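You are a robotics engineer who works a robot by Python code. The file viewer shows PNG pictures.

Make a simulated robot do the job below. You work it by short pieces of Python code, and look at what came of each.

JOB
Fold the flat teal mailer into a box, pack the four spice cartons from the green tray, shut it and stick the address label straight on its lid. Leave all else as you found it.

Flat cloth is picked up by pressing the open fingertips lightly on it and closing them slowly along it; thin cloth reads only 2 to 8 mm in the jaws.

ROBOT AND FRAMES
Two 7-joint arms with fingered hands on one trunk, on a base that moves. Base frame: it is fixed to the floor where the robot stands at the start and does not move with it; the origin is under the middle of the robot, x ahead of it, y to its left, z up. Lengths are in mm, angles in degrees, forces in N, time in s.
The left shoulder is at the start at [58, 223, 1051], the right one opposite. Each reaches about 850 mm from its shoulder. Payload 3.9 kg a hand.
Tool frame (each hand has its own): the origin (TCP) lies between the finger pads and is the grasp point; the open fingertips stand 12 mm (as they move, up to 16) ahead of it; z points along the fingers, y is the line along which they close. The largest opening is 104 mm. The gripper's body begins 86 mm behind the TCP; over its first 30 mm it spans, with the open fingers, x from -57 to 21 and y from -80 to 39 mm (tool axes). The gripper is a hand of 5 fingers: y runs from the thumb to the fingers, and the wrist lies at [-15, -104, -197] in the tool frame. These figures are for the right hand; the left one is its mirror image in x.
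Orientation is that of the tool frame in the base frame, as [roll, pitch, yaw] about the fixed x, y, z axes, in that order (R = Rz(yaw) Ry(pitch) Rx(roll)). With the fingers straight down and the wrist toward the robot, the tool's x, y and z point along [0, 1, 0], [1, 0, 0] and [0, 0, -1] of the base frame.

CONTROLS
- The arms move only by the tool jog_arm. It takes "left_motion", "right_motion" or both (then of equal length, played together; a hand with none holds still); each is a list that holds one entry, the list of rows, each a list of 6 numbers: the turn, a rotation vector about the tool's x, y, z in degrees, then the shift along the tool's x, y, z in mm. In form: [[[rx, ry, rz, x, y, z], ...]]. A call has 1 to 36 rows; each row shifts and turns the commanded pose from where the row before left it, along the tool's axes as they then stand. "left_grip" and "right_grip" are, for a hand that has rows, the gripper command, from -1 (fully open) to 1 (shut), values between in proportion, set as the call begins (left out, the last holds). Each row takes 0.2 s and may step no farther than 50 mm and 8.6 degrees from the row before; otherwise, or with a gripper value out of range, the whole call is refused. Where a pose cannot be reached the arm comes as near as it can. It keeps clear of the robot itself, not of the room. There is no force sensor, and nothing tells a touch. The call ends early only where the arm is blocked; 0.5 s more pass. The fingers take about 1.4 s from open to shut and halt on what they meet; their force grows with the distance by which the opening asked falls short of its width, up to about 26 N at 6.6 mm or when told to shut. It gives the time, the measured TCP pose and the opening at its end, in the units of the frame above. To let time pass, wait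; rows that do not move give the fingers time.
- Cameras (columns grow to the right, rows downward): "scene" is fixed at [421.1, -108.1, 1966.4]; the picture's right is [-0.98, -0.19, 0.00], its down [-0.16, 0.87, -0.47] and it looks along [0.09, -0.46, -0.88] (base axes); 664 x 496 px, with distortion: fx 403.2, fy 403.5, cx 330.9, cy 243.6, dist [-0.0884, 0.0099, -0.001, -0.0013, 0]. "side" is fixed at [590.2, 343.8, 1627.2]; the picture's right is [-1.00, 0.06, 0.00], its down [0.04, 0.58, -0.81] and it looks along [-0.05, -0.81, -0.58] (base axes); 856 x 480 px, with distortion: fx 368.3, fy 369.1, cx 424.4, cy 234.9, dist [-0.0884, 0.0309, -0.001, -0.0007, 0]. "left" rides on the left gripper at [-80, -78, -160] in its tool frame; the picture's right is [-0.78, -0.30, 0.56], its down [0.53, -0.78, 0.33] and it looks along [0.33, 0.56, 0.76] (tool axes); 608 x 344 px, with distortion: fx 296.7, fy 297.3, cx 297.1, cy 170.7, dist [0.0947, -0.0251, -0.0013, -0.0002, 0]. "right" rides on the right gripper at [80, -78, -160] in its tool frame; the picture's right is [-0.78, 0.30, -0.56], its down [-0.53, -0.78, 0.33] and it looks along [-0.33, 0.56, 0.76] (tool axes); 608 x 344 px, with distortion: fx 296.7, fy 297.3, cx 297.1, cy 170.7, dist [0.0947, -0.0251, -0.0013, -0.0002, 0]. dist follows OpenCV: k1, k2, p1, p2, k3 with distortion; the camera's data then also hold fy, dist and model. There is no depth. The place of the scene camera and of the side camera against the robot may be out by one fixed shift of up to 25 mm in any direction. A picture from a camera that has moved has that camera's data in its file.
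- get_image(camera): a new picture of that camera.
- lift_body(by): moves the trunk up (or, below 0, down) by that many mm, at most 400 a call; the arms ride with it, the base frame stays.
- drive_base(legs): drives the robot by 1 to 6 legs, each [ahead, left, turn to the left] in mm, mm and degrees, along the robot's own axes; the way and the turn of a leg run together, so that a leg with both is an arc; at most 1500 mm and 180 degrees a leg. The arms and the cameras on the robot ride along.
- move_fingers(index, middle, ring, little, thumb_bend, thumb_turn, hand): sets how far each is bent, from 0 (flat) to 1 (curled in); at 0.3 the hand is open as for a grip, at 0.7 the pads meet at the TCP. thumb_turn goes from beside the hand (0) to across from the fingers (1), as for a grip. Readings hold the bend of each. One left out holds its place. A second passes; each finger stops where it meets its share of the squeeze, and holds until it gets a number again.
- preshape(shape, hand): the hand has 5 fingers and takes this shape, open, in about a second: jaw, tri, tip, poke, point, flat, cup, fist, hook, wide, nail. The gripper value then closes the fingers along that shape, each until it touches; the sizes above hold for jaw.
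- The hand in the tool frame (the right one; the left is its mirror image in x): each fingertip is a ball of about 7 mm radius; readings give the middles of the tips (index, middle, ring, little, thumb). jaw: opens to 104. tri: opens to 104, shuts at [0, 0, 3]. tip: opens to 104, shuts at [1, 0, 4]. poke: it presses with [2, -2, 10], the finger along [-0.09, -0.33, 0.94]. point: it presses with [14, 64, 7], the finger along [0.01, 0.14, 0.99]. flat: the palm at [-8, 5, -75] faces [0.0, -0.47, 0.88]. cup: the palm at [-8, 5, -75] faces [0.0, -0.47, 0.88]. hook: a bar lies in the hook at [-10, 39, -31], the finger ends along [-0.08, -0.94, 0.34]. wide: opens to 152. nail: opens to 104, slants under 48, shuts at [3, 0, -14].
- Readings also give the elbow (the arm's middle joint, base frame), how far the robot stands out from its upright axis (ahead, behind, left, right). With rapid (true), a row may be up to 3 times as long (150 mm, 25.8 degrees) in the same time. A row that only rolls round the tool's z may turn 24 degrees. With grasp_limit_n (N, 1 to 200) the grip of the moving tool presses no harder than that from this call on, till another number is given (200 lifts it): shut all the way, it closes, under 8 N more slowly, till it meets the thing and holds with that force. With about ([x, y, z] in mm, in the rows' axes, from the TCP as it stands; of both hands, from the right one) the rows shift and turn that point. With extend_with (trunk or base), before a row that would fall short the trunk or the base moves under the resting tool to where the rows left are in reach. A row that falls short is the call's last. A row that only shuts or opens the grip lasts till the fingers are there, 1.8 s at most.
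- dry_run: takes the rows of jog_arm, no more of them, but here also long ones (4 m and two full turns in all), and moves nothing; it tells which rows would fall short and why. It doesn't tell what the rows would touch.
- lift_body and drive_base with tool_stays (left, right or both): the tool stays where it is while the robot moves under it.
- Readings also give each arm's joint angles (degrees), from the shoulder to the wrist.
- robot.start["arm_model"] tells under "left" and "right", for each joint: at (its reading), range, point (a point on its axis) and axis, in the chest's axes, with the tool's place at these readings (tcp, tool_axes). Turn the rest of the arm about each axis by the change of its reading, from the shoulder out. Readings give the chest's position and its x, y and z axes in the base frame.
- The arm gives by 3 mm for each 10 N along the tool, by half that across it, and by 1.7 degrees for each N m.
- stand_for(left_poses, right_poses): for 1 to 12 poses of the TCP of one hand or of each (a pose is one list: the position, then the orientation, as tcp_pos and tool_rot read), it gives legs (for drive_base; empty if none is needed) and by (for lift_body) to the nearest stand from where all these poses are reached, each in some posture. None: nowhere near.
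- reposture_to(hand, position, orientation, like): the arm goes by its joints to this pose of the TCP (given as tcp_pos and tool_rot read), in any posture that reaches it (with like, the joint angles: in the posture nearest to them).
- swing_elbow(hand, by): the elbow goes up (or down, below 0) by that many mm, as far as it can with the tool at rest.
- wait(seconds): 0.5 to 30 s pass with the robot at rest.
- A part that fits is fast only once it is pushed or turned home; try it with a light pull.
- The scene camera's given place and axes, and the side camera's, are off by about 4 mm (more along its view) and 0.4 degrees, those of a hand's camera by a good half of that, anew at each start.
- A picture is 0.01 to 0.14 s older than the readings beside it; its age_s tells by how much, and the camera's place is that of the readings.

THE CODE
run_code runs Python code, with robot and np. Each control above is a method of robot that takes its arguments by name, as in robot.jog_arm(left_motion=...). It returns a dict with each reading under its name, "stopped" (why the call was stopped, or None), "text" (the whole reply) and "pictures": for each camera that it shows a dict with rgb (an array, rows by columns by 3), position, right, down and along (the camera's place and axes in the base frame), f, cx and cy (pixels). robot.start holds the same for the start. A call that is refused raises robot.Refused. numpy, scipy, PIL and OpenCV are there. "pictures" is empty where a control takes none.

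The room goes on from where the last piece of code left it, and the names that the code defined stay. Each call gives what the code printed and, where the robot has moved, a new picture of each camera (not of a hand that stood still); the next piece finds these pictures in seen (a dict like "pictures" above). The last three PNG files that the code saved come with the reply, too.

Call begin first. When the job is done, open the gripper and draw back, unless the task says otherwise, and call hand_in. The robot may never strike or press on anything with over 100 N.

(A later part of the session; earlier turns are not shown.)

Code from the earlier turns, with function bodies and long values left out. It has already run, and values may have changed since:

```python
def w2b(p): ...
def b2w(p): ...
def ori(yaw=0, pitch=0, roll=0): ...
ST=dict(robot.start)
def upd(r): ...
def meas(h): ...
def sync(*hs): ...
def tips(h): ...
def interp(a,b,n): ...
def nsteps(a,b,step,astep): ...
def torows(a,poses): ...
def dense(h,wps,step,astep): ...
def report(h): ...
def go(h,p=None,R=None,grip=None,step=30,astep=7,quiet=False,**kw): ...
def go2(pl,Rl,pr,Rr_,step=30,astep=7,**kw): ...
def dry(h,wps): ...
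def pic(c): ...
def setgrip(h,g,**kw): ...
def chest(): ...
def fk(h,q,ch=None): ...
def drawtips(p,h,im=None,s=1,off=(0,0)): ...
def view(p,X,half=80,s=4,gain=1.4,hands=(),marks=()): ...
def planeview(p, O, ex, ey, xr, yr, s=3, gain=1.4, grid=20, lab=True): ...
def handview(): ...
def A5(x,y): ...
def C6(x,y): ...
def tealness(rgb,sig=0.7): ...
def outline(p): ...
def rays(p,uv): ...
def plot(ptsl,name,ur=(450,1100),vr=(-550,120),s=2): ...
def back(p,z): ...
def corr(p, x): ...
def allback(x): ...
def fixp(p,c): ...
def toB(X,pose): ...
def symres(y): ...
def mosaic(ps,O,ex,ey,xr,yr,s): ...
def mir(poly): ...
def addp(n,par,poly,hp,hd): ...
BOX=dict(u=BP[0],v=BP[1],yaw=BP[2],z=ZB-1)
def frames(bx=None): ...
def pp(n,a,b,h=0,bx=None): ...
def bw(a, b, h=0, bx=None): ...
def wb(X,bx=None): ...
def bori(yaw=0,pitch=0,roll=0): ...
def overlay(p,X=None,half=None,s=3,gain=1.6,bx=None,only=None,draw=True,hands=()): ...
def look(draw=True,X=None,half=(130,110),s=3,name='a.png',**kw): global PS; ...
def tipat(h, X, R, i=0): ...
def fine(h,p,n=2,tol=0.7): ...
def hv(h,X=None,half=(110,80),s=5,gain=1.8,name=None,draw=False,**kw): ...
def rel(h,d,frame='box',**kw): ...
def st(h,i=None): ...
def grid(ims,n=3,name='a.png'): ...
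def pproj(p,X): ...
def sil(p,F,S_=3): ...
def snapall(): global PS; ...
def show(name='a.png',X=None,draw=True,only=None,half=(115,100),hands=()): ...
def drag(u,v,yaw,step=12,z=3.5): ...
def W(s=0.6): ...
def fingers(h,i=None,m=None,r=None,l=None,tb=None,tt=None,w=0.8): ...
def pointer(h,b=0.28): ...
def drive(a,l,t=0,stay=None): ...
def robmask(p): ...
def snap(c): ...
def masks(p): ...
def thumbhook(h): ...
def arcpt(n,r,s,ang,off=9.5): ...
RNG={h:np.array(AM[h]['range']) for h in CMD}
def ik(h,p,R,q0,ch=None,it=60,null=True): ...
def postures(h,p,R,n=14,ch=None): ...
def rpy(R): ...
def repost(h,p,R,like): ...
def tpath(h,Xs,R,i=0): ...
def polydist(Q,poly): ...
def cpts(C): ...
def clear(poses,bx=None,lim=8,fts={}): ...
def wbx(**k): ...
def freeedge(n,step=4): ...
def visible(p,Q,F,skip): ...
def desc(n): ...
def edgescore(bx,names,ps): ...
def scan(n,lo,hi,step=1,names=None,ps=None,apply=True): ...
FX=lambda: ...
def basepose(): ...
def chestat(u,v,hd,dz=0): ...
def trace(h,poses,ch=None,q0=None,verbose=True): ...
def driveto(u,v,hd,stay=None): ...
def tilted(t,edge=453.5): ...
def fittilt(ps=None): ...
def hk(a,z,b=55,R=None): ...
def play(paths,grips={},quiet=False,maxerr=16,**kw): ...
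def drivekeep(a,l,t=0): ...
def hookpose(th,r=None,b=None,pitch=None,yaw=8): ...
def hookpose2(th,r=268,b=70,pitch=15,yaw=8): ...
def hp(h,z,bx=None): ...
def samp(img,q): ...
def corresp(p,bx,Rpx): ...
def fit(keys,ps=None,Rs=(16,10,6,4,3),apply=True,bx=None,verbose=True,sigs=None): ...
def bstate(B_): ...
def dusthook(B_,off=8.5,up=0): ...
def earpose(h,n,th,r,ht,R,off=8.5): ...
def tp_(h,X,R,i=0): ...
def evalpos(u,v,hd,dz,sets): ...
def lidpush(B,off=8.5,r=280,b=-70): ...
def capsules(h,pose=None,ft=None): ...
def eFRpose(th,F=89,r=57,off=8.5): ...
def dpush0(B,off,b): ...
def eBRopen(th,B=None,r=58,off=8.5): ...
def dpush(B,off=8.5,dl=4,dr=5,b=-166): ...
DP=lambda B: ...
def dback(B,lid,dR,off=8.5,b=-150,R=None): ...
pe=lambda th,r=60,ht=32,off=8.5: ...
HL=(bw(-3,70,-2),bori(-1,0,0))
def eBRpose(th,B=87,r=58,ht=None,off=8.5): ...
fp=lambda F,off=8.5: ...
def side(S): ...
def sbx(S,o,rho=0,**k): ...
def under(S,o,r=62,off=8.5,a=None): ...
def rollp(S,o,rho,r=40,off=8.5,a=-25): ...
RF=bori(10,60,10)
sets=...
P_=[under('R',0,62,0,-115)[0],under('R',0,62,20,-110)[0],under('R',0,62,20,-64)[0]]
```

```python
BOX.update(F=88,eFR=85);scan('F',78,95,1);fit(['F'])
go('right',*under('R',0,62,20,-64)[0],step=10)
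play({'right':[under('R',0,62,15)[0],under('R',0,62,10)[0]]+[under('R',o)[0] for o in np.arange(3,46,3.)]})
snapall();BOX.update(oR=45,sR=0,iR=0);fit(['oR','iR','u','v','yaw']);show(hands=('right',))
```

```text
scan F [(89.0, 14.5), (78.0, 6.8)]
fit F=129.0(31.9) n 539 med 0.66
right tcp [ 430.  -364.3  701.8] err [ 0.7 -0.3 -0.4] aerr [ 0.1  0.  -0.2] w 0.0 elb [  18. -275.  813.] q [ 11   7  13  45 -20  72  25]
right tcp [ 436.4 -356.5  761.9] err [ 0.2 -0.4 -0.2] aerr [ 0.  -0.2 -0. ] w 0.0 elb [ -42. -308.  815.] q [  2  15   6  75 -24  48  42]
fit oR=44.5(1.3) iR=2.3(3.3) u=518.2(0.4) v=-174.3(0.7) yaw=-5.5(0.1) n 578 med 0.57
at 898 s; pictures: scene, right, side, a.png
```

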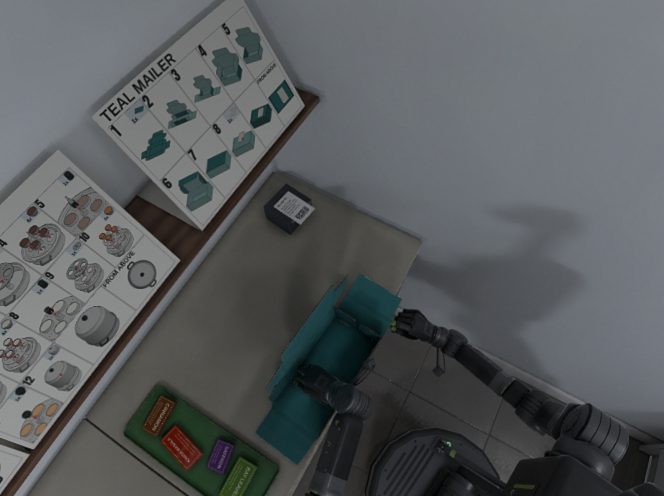

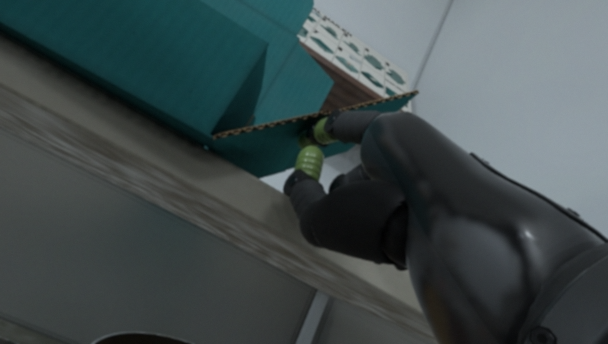

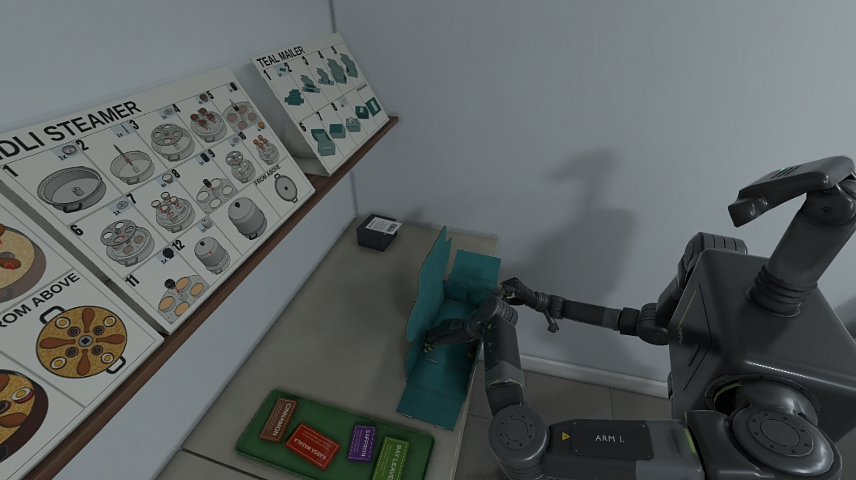

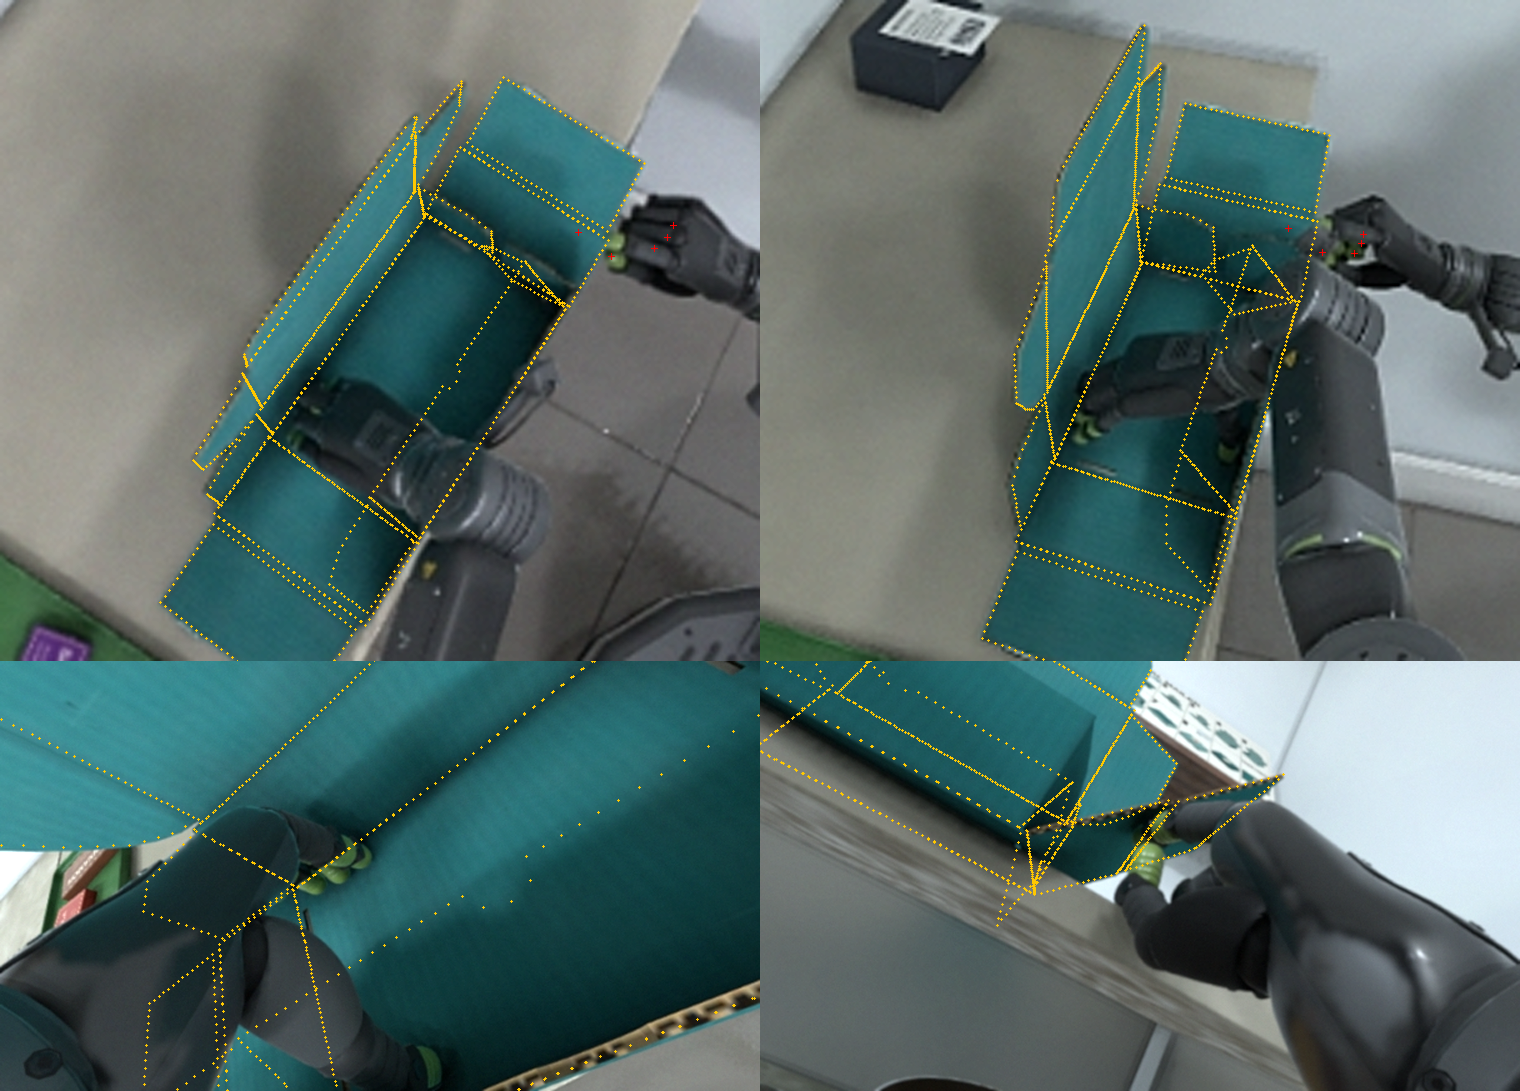

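```python
BOX.update(F=88,iR=0)
play({'right':[under('R',o)[0] for o in np.arange(48,79,3.)]})
snapall();BOX.update(oR=78);fit(['oR','iR','B','lid']);show(X=bw(0,-100,60),half=(70,60))
```

```text
right tcp [ 433.9 -331.7  784.6] err [ 0.3 -0.5 -0.9] aerr [ 0.4 -0.2 -0.1] w 96.0 elb [ -65. -354.  831.] q [ -2  25  -2  88 -27  33  53]
fit oR=75.5(0.9) iR=3.5(2.2) B=89.4(1.1) lid=-0.6(1.5) n 633 med 0.88
at 903 s; pictures: scene, right, side, a.png
```

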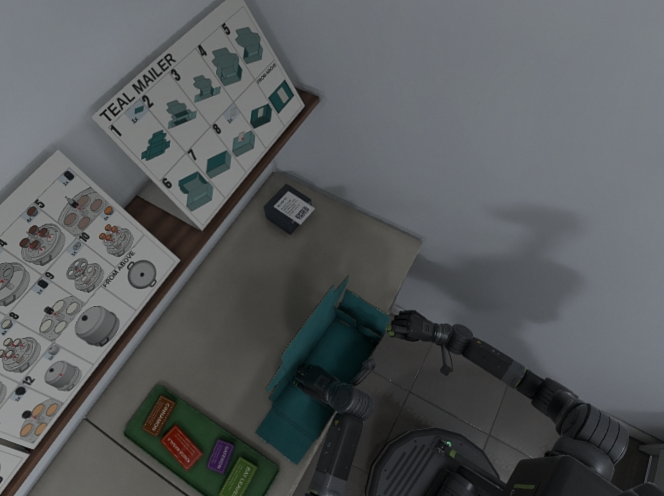

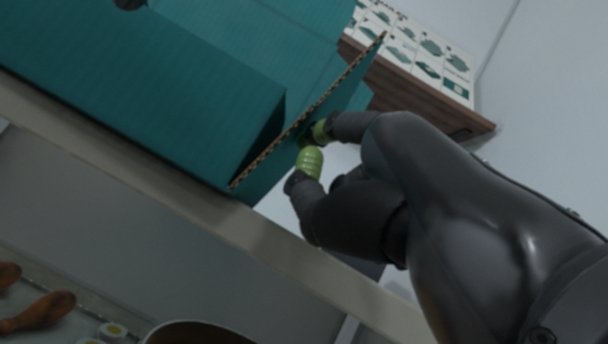

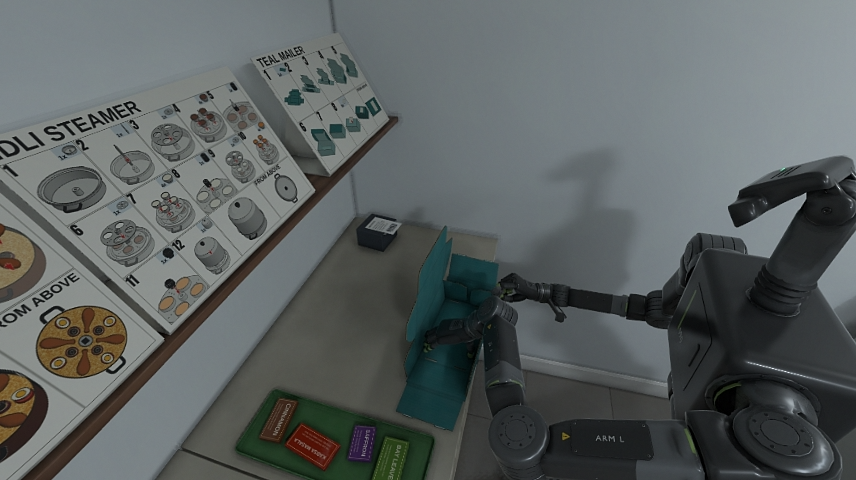

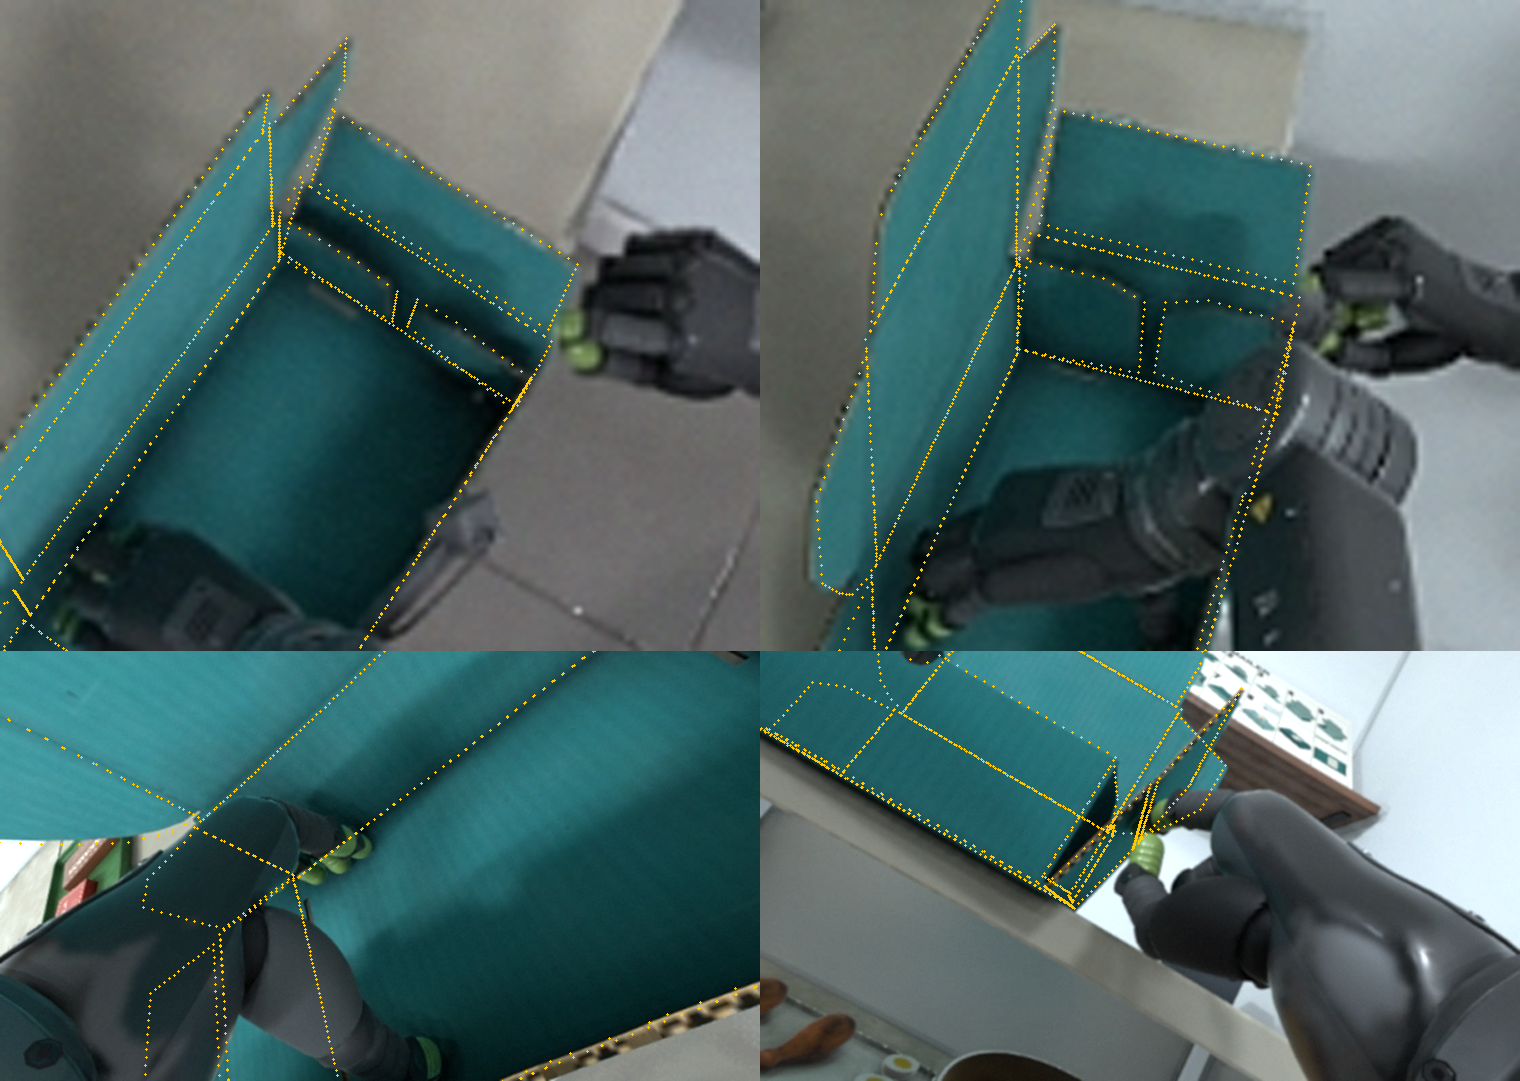

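```python
BOX.update(B=85,lid=5)
play({'right':[under('R',o)[0] for o in (81,84,87,90,92,93)]})
snapall();BOX.update(oR=90);fit(['oR','iR']);show('b.png',X=bw(0,-100,60),half=(70,60))
play({'right':[under('R',o)[0] for o in np.arange(90,50,-4.)]},quiet=True)
snapall();BOX.update(oR=66,iR=2);scan('oR',50,90,2);fit(['oR','iR','B','lid']);show(X=bw(0,-100,60),half=(70,60))
```

```text
right tcp [ 433.7 -319.7  791.6] err [ 0.2 -1.2 -0.4] aerr [ 0.3 -0.1 -0.5] w 0.0 elb [ -69. -375.  844.] q [ -2  29  -5  92 -28  28  57]
fit oR=88.4(1.0) iR=3.8(2.4) n 539 med 1.25
scan oR [(60.0, 36.1), (84.0, 8.6)]
fit oR=60.7(0.7) iR=3.7(1.8) B=85.6(1.0) lid=4.8(1.3) n 643 med 0.81
at 912 s; pictures: scene, right, side, b.png, a.png
```

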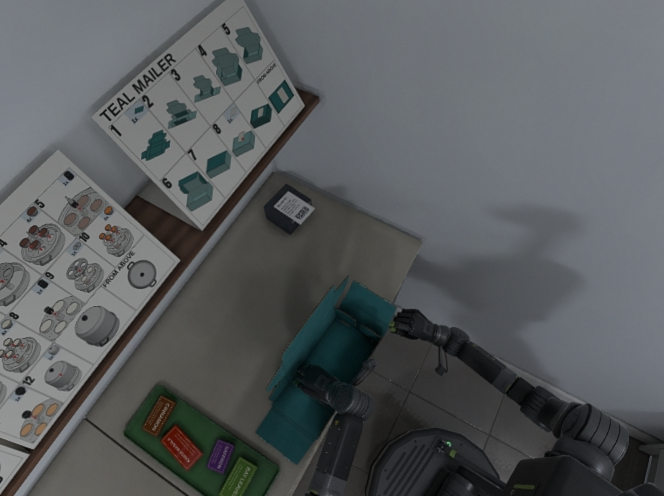

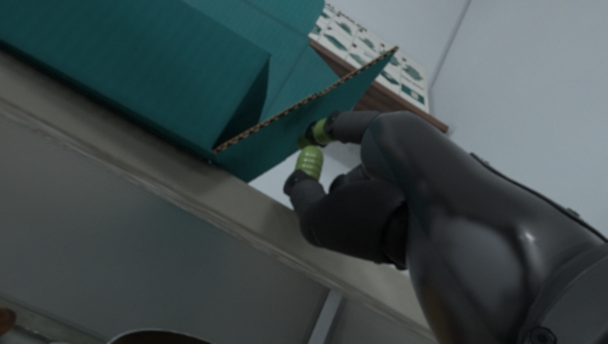

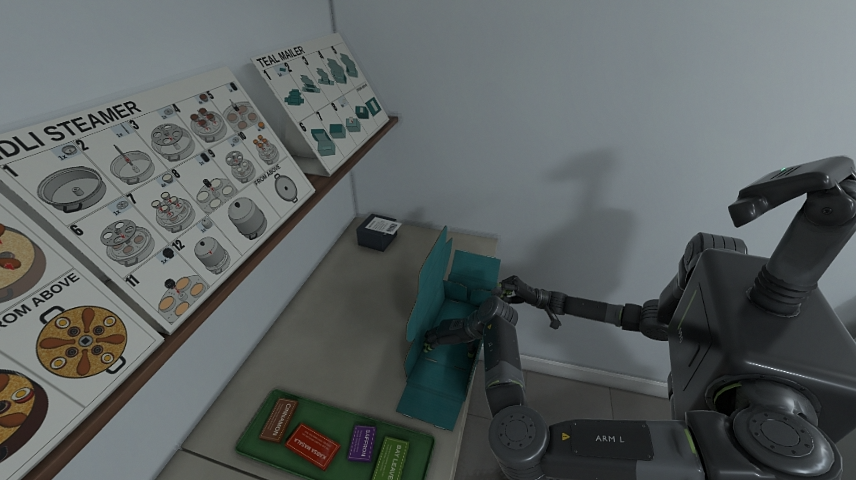

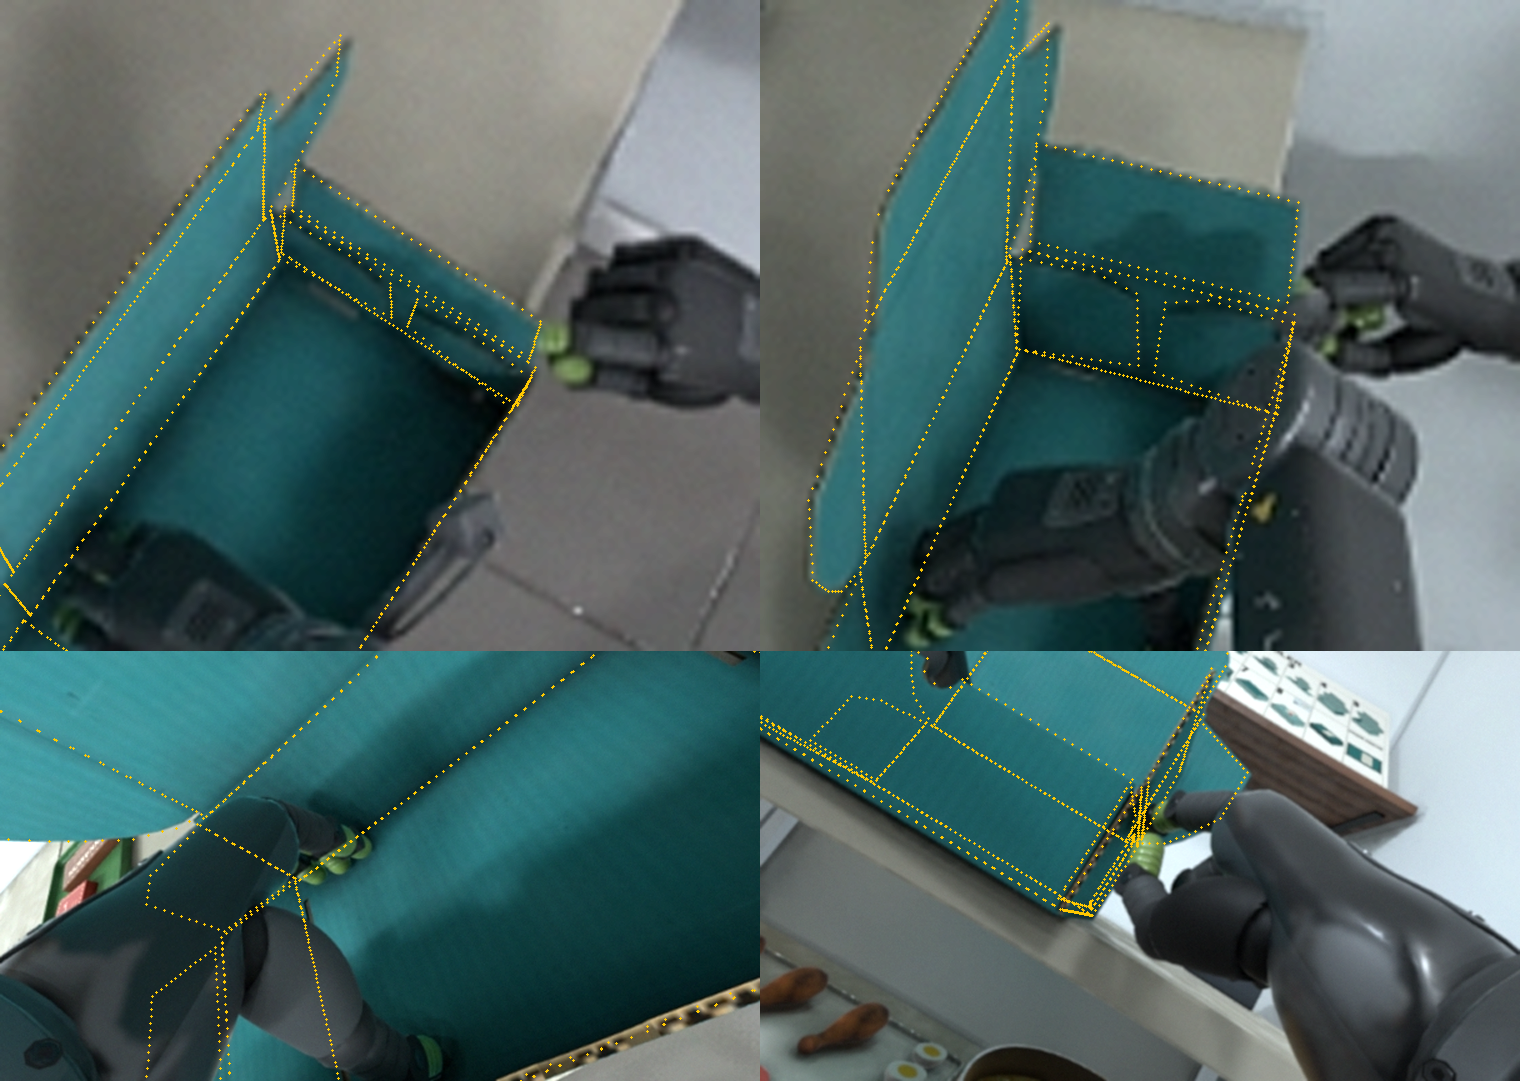

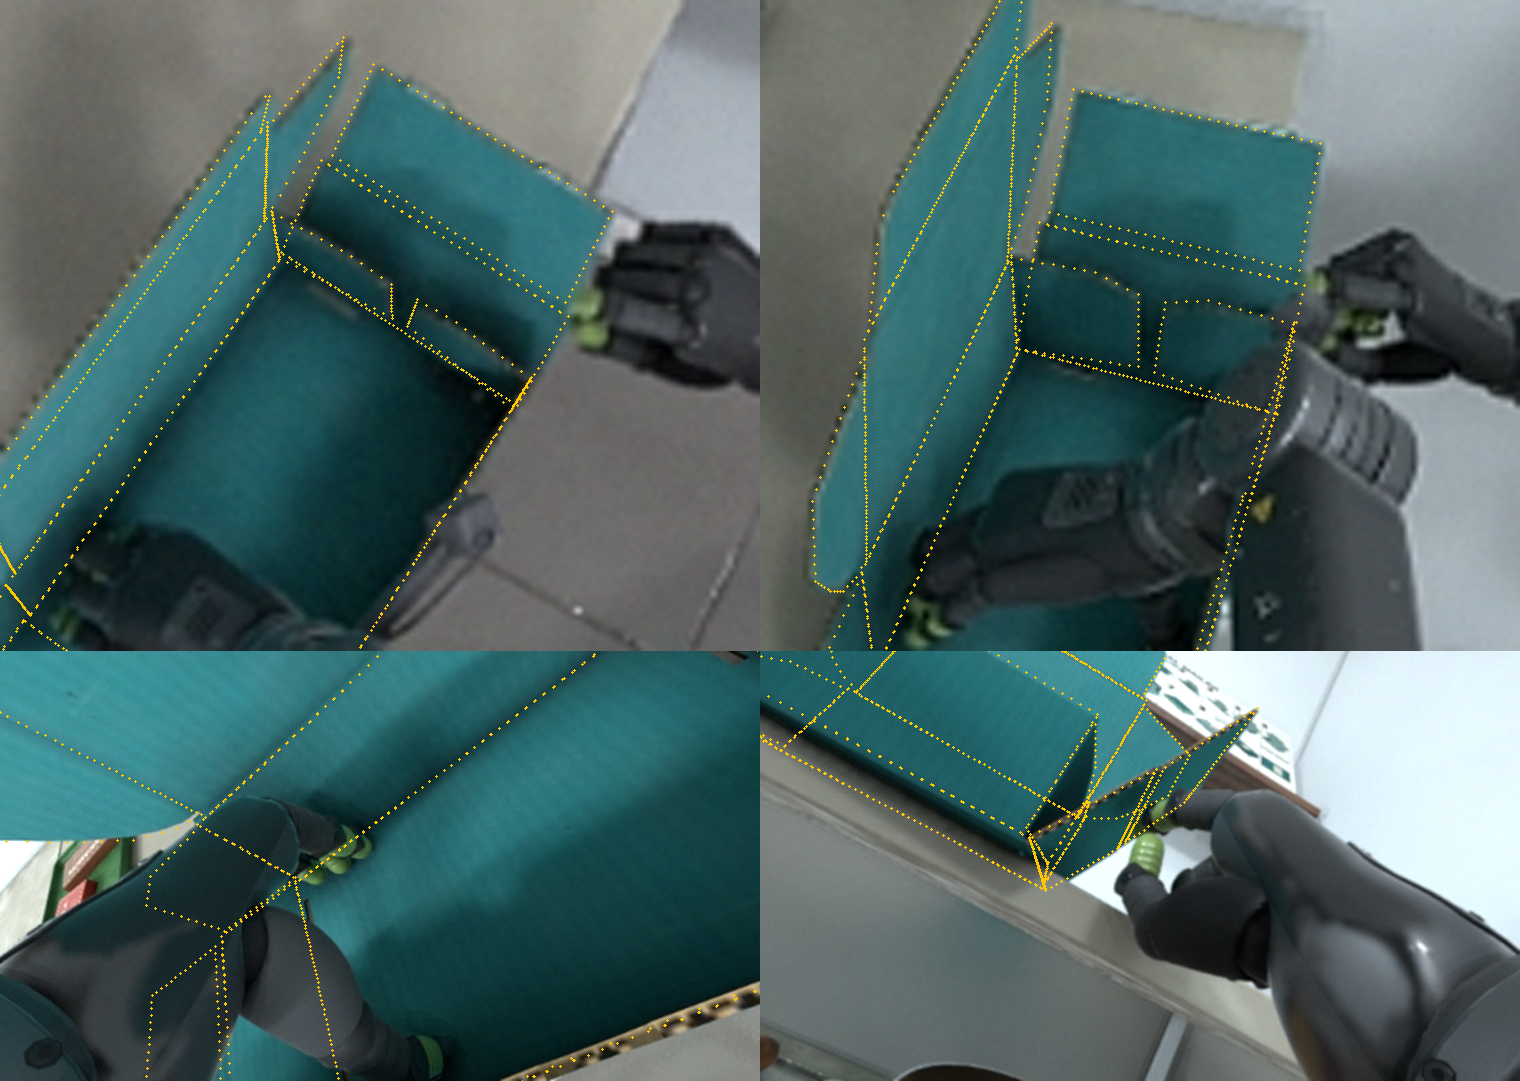

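```python
BOX.update(sR=2,iR=2)
p0=rollp('R',60,0,40,22)[0]
P_=[tp_('right',bw(-55,-195,50),bori(20,65,10)),tp_('right',bw(-40,-210,75),bori(18,40,30)),p0]
D=dense('right',P_,20,6)
print([clear({'right':p},BOX,10) for p in D]);trace('right',D[::2]+D[-1:])
```

```text
['', '', '', '', '', '', '', '', '', '', '', '', '', '']
right [ -1.  23.   1.  81. -20.  40.  47.] e 0 0 m 46 elb [ -61. -343.  829.]
right [ -3.  29.  -2.  85. -15.  34.  55.] e 0 0 m 52 elb [ -77. -375.  846.]
right [ -4.  40.  -7.  92. -11.  23.  65.] e 0 0 m 52 elb [ -86. -422.  879.]
right [ -2.  53. -14.  97.  -2.  15.  73.] e 0 0 m 47 elb [ -81. -473.  928.]
right [  6.  66. -27.  99.  10.  11.  78.] e 0 0 m 45 elb [ -63. -514.  990.]
right [ 39.  76. -64.  98.  12.  14.  93.] e 0 0 m 46 elb [ -26. -539. 1058.]
right [ 71.  76. -95.  94.  -8.  21. 124.] e 0 0 m 48 elb [  -0. -544. 1093.]
right [  79.   75. -101.   91.  -15.   26.  136.] e 0 0 m 36 elb [  11. -544. 1102.]
at 912 s; pictures: none, as the robot has not moved
```

```python
P_=[tp_('right',bw(-100,-170,50),bori(12,65,0)),tp_('right',bw(-112,-150,125),bori(0,50,0)),tp_('right',bw(-105,-165,150),bori(0,30,5)),tp_('right',bw(-75,-225,130),bori(5,15,25)),tp_('right',bw(-40,-215,100),bori(12,15,40)),p0]
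D=dense('right',P_,20,6)
print([clear({'right':p},BOX,10) for p in D]);trace('right',D[::2]+D[-1:])
```

```text
['r.f0-oR:6', 'r.f0-oR:8', '', '', '', '', '', '', '', '', '', '', '', '', 'r.f0-iR:8', '', '', '', '', '', '']
right [ -5.  20.   3.  85. -20.  38.  42.] e 0 0 m 43 elb [ -79. -328.  826.]
right [-14.  21.   4.  98. -17.  28.  40.] e 0 0 m 44 elb [-130. -326.  837.]
right [-19.  23.   4. 113. -17.   9.  41.] e 0 0 m 31 elb [-156. -330.  849.]
right [-22.  26.   2. 126. -18. -10.  42.] e 0 0 m 18 elb [-167. -342.  859.]
right [-20.  35.  -0. 136. -11. -30.  44.] e 0 0 m 8 elb [-155. -391.  880.]
right [-14.  48.   0. 140.   5. -46.  47.] e 0 0 m 4 elb [-124. -453.  920.]
right [-12.  59.   5. 138.  25. -47.  49.] e 0 0 m 6 elb [-108. -494.  968.]
right [-13.  67.  10. 128.  49. -39.  41.] e 0 0 m 16 elb [-104. -516. 1009.]
right [-10.  74.   7. 117.  79. -34.  23.] e 0 0 m 27 elb [ -90. -530. 1043.]
right [  5.  60.  -0. 104.  93. -45.   4.] e 0 0 m 40 elb [ -60. -504.  971.]
right [ 16.  47.  -1.  91.  95. -60.  -5.] e 0 0 m 53 elb [  -9. -467.  918.]
right [ 16.  45.   2.  91.  93. -62.  -5.] e 0 0 m 53 elb [  -5. -459.  909.]
at 912 s; pictures: none, as the robot has not moved
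```

```python
def tr2(h,P_,step=20,ch=None,q0=None):
    D=dense(h,P_,step,6);q=np.array(ST[h+'_joint angles'] if q0 is None else q0,float);ms=[];ev=[];dq=0;em=0
    for p,R in D:
        q1,e,a,el=ik(h,np.array(p,float),R,q,ch,it=30);dq=max(dq,np.abs(q1-q).max());q=q1;em=max(em,e)
        ms.append(np.minimum(q-RNG[h][:,0],RNG[h][:,1]-q).min());ev.append(el[1])
    return 'end %s minm %d maxdq %d err %d elbv %d..%d'%(q.round(0),min(ms),dq,em,min(ev),max(ev))
for y1,r1,a1,b1,h1 in [(0,0,-50,-235,70),(-10,0,-50,-235,70),(-15,-10,-50,-235,70),(0,10,-50,-235,70),(-10,10,-70,-230,90),(-5,0,-70,-225,110)]:
    P_=[tp_('right',bw(-55,-200,45),bori(10,68,0)),tp_('right',bw(a1,b1,h1),bori(y1,55,r1)),tp_('right',bw(a1,b1,h1),bori(y1,20,r1+8)),tp_('right',bw(-35,-215,85),bori(8,15,35)),p0]
    print((y1,r1,a1,b1,h1),tr2('right',P_),set(clear({'right':p},BOX,8) for p in dense('right',P_,20,6)))
```

```text
(0, 0, -50, -235, 70) end [ 16.  46.   0.  91.  94. -60.  -5.] minm 26 maxdq 20 err 0 elbv -538..-328 {''}
(-10, 0, -50, -235, 70) end [ 16.  45.   1.  91.  93. -61.  -5.] minm 21 maxdq 17 err 0 elbv -522..-287 {''}
(-15, -10, -50, -235, 70) end [ 16.  45.   1.  91.  93. -61.  -5.] minm 18 maxdq 15 err 0 elbv -521..-255 {''}
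(0, 10, -50, -235, 70) end [ 16.  46.   0.  91.  94. -60.  -5.] minm 29 maxdq 22 err 0 elbv -540..-328 {''}
(-10, 10, -70, -230, 90) end [ 16.  45.   1.  91.  93. -61.  -5.] minm 17 maxdq 16 err 0 elbv -517..-277 {''}
(-5, 0, -70, -225, 110) end [ 16.  45.   1.  91.  93. -61.  -5.] minm 15 maxdq 15 err 0 elbv -529..-328 {''}
at 912 s; pictures: none, as the robot has not moved
```

```python
P_=[tp_('right',bw(-55,-200,45),bori(10,68,0)),tp_('right',bw(-50,-235,70),bori(-12,55,-3)),tp_('right',bw(-50,-235,70),bori(-12,20,5))]
play({'right':dense('right',P_,15,4)})
P_=[tp_('right',bw(-35,-215,85),bori(8,15,35)),p0]
print(tr2('right',P_))
if ST['right_joint angles'][5]<0:
    play({'right':dense('right',P_,15,5)})
snapall();fit(['oR','iR','B','lid','F']);show(X=bw(0,-100,60),half=(70,60))
```

```text
right tcp [ 387.1 -396.5  832.7] err [ 1.3  0.2 -0. ] aerr [-0.1 -0.3 -0.1] w 96.0 elb [ -63. -447.  898.] q [  2  45  -5 124  16 -59  43]
end [ 16.  45.   1.  91.  93. -61.  -5.] minm 22 maxdq 15 err 0 elbv -521..-461
right tcp [ 413.3 -380.9  858.7] err [-0.4  1.3 -0.4] aerr [ 0.1 -0.1 -0.1] w 96.0 elb [ -16. -489.  943.] q [ 16  53  -8  92 101 -52  -6]
fit oR=60.1(0.8) iR=2.4(1.9) B=85.9(1.0) lid=4.4(1.4) F=92.5(1.3) n 760 med 0.85
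at 922 s; pictures: scene, right, side, a.png
```

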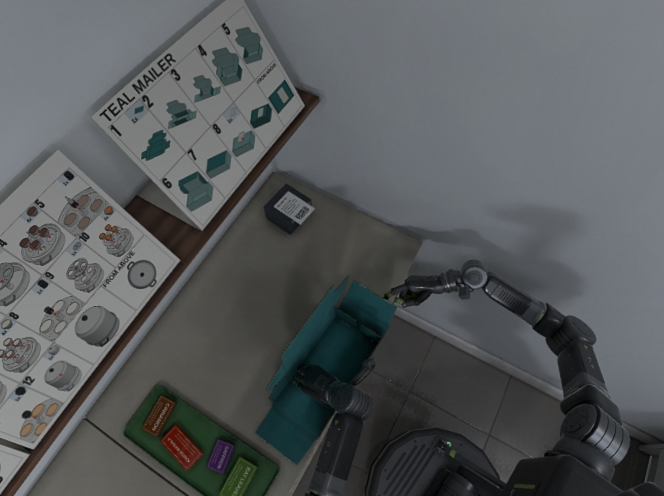

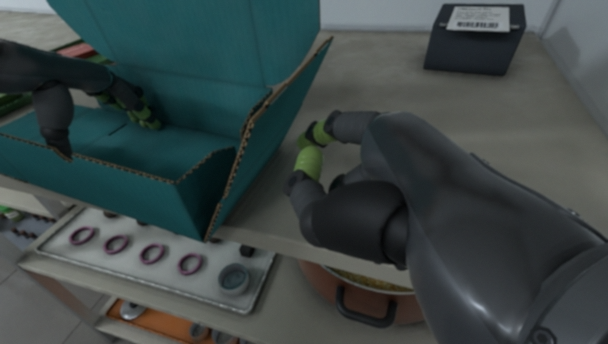

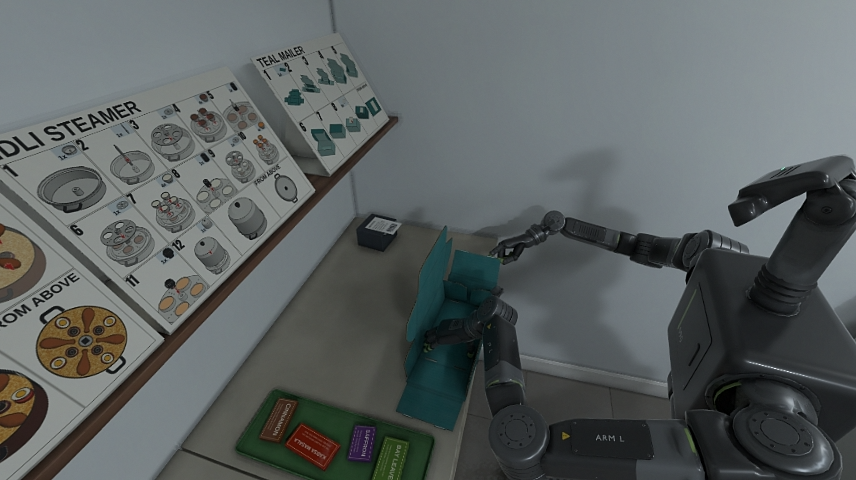

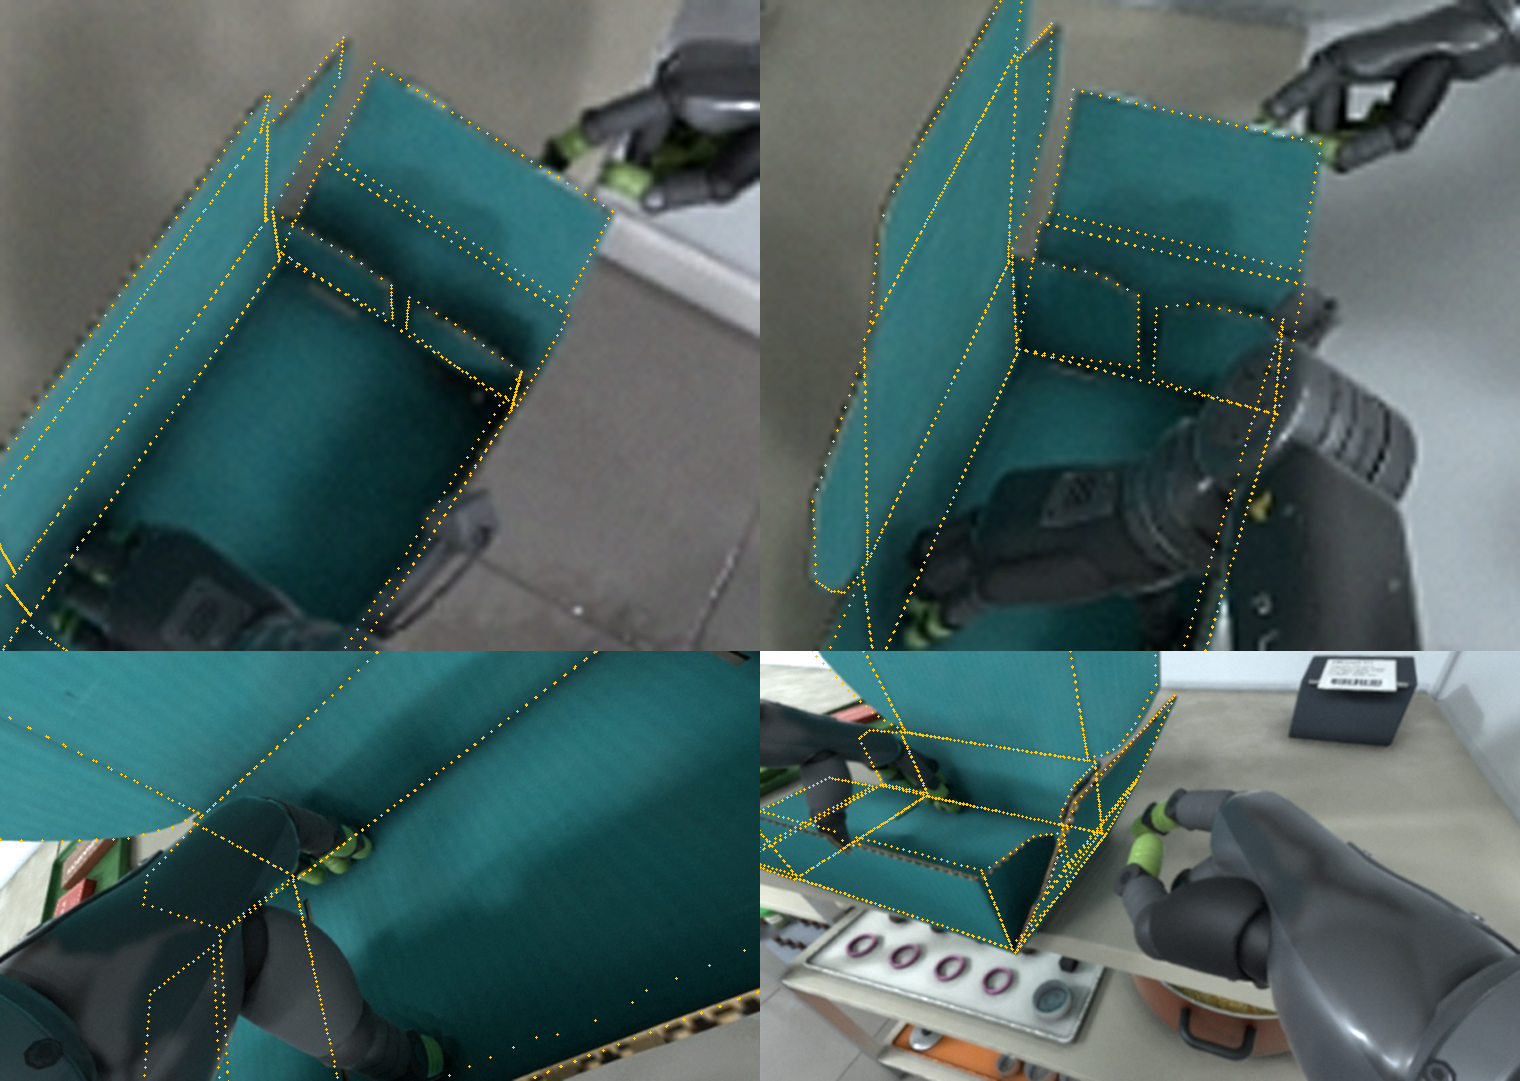

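```python
BOX['F']=88
seq=[(60,0),(64,2),(68,4),(72,6),(76,9),(80,13),(84,18),(87,24),(89,31),(90,38),(90,45)]
play({'right':[rollp('R',60,0,40,14)[0]]+[rollp('R',o,r)[0] for o,r in seq]})
snapall();BOX.update(oR=88,sR=22,iR=24);fit(['oR','sR','iR','B','lid']);show(X=bw(0,-100,60),half=(70,60))
```

```text
right tcp [ 425.3 -288.6  891. ] err [ 1.4 -1.1  1.2] aerr [ 0.1 -0.5 -0.6] w 96.0 elb [  41. -494.  966.] q [ 35  53 -27 112  66 -61  25]
fit oR=89.4(0.8) sR=17.0(12.5) iR=24.2(13.0) B=85.3(1.0) lid=5.3(1.4) n 669 med 0.93
at 927 s; pictures: scene, right, side, a.png
```

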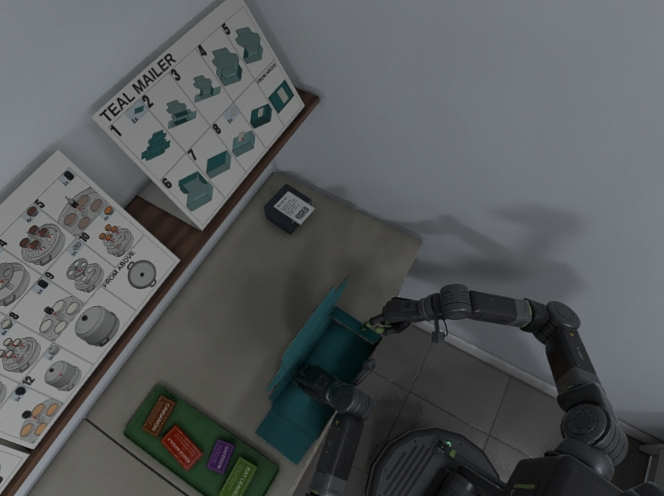

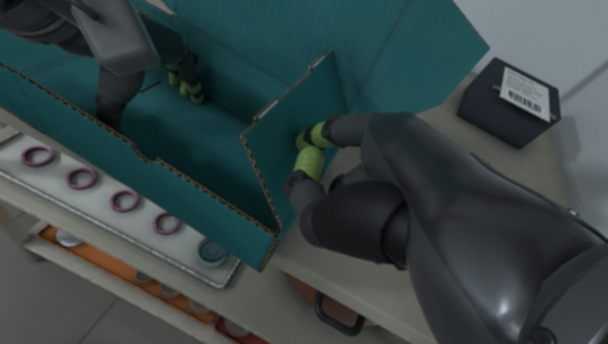

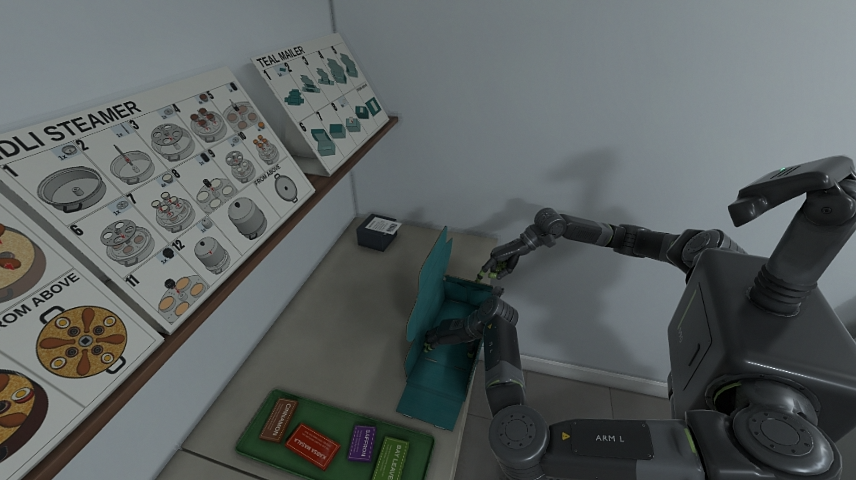

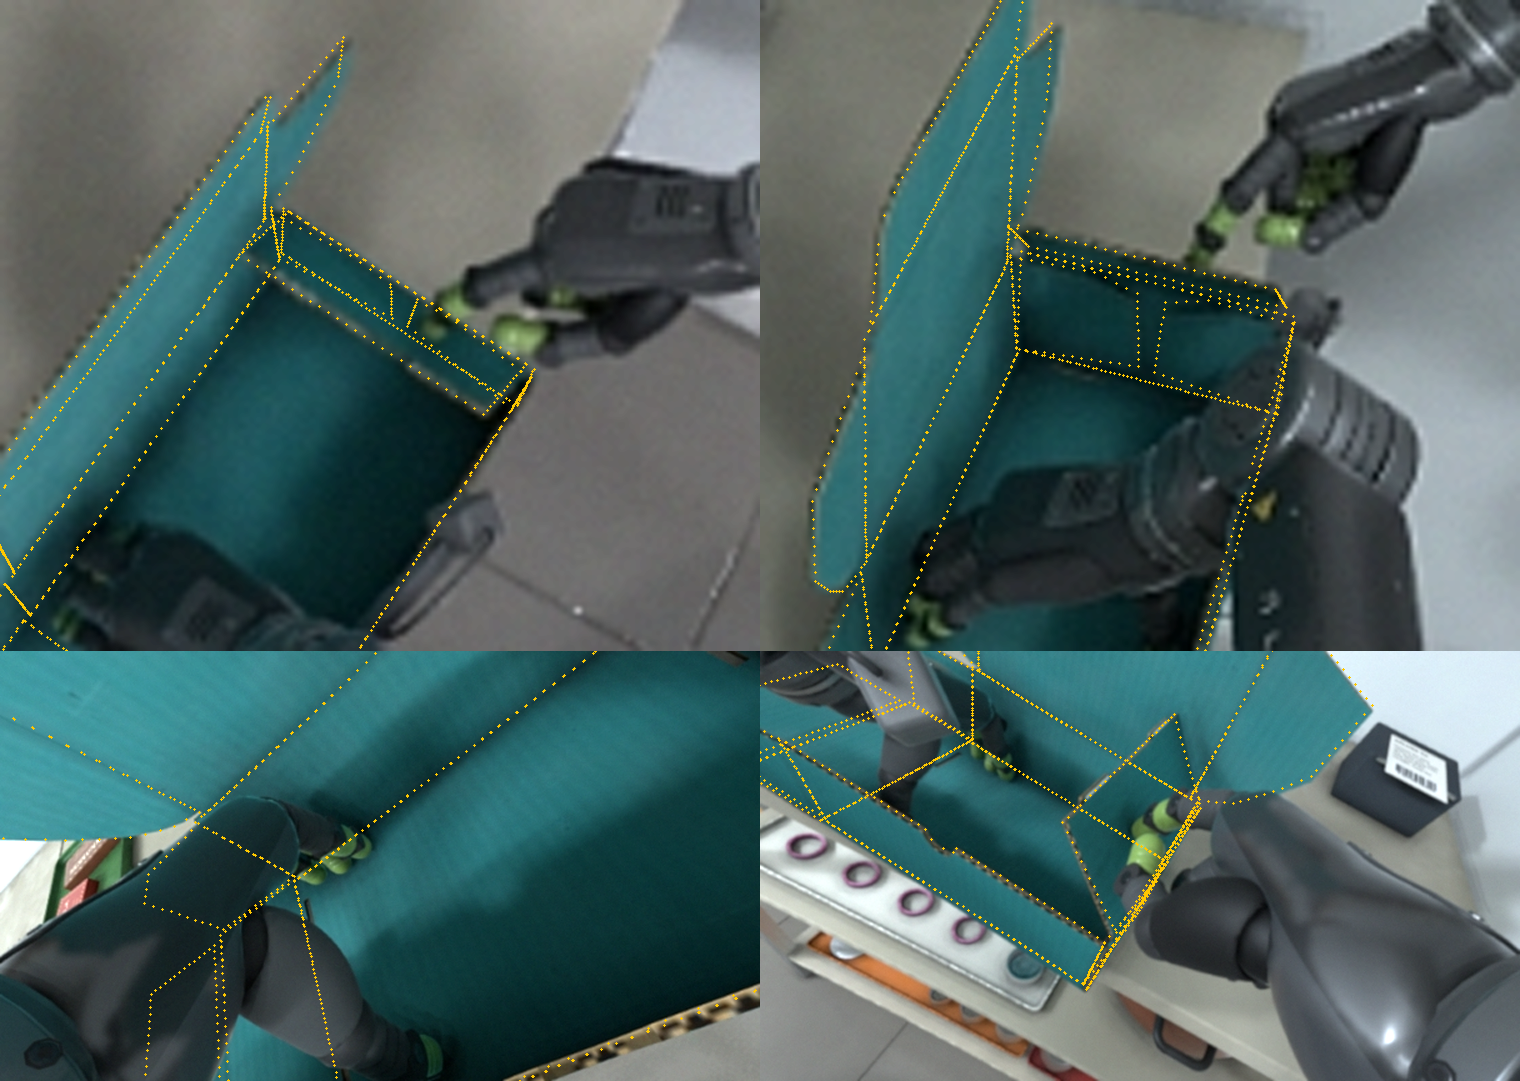

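```python
play({'right':[rollp('R',90,r)[0] for r in np.arange(50,106,5.)]})
snapall();BOX.update(oR=88,sR=50,iR=52);fit(['oR','iR','B','lid']);show(X=bw(0,-100,60),half=(70,60))
```

```text
right tcp [ 427.7 -268.4  860.6] err [ 0.4  0.1 -0.2] aerr [ 0.5 -0.5 -0.2] w 0.2 elb [  89. -472.  962.] q [ 44  46 -38 113  50 -74  28]
fit oR=89.8(0.8) iR=54.7(3.6) B=86.2(1.1) lid=4.8(1.5) n 634 med 0.81
at 932 s; pictures: scene, right, side, a.png
```

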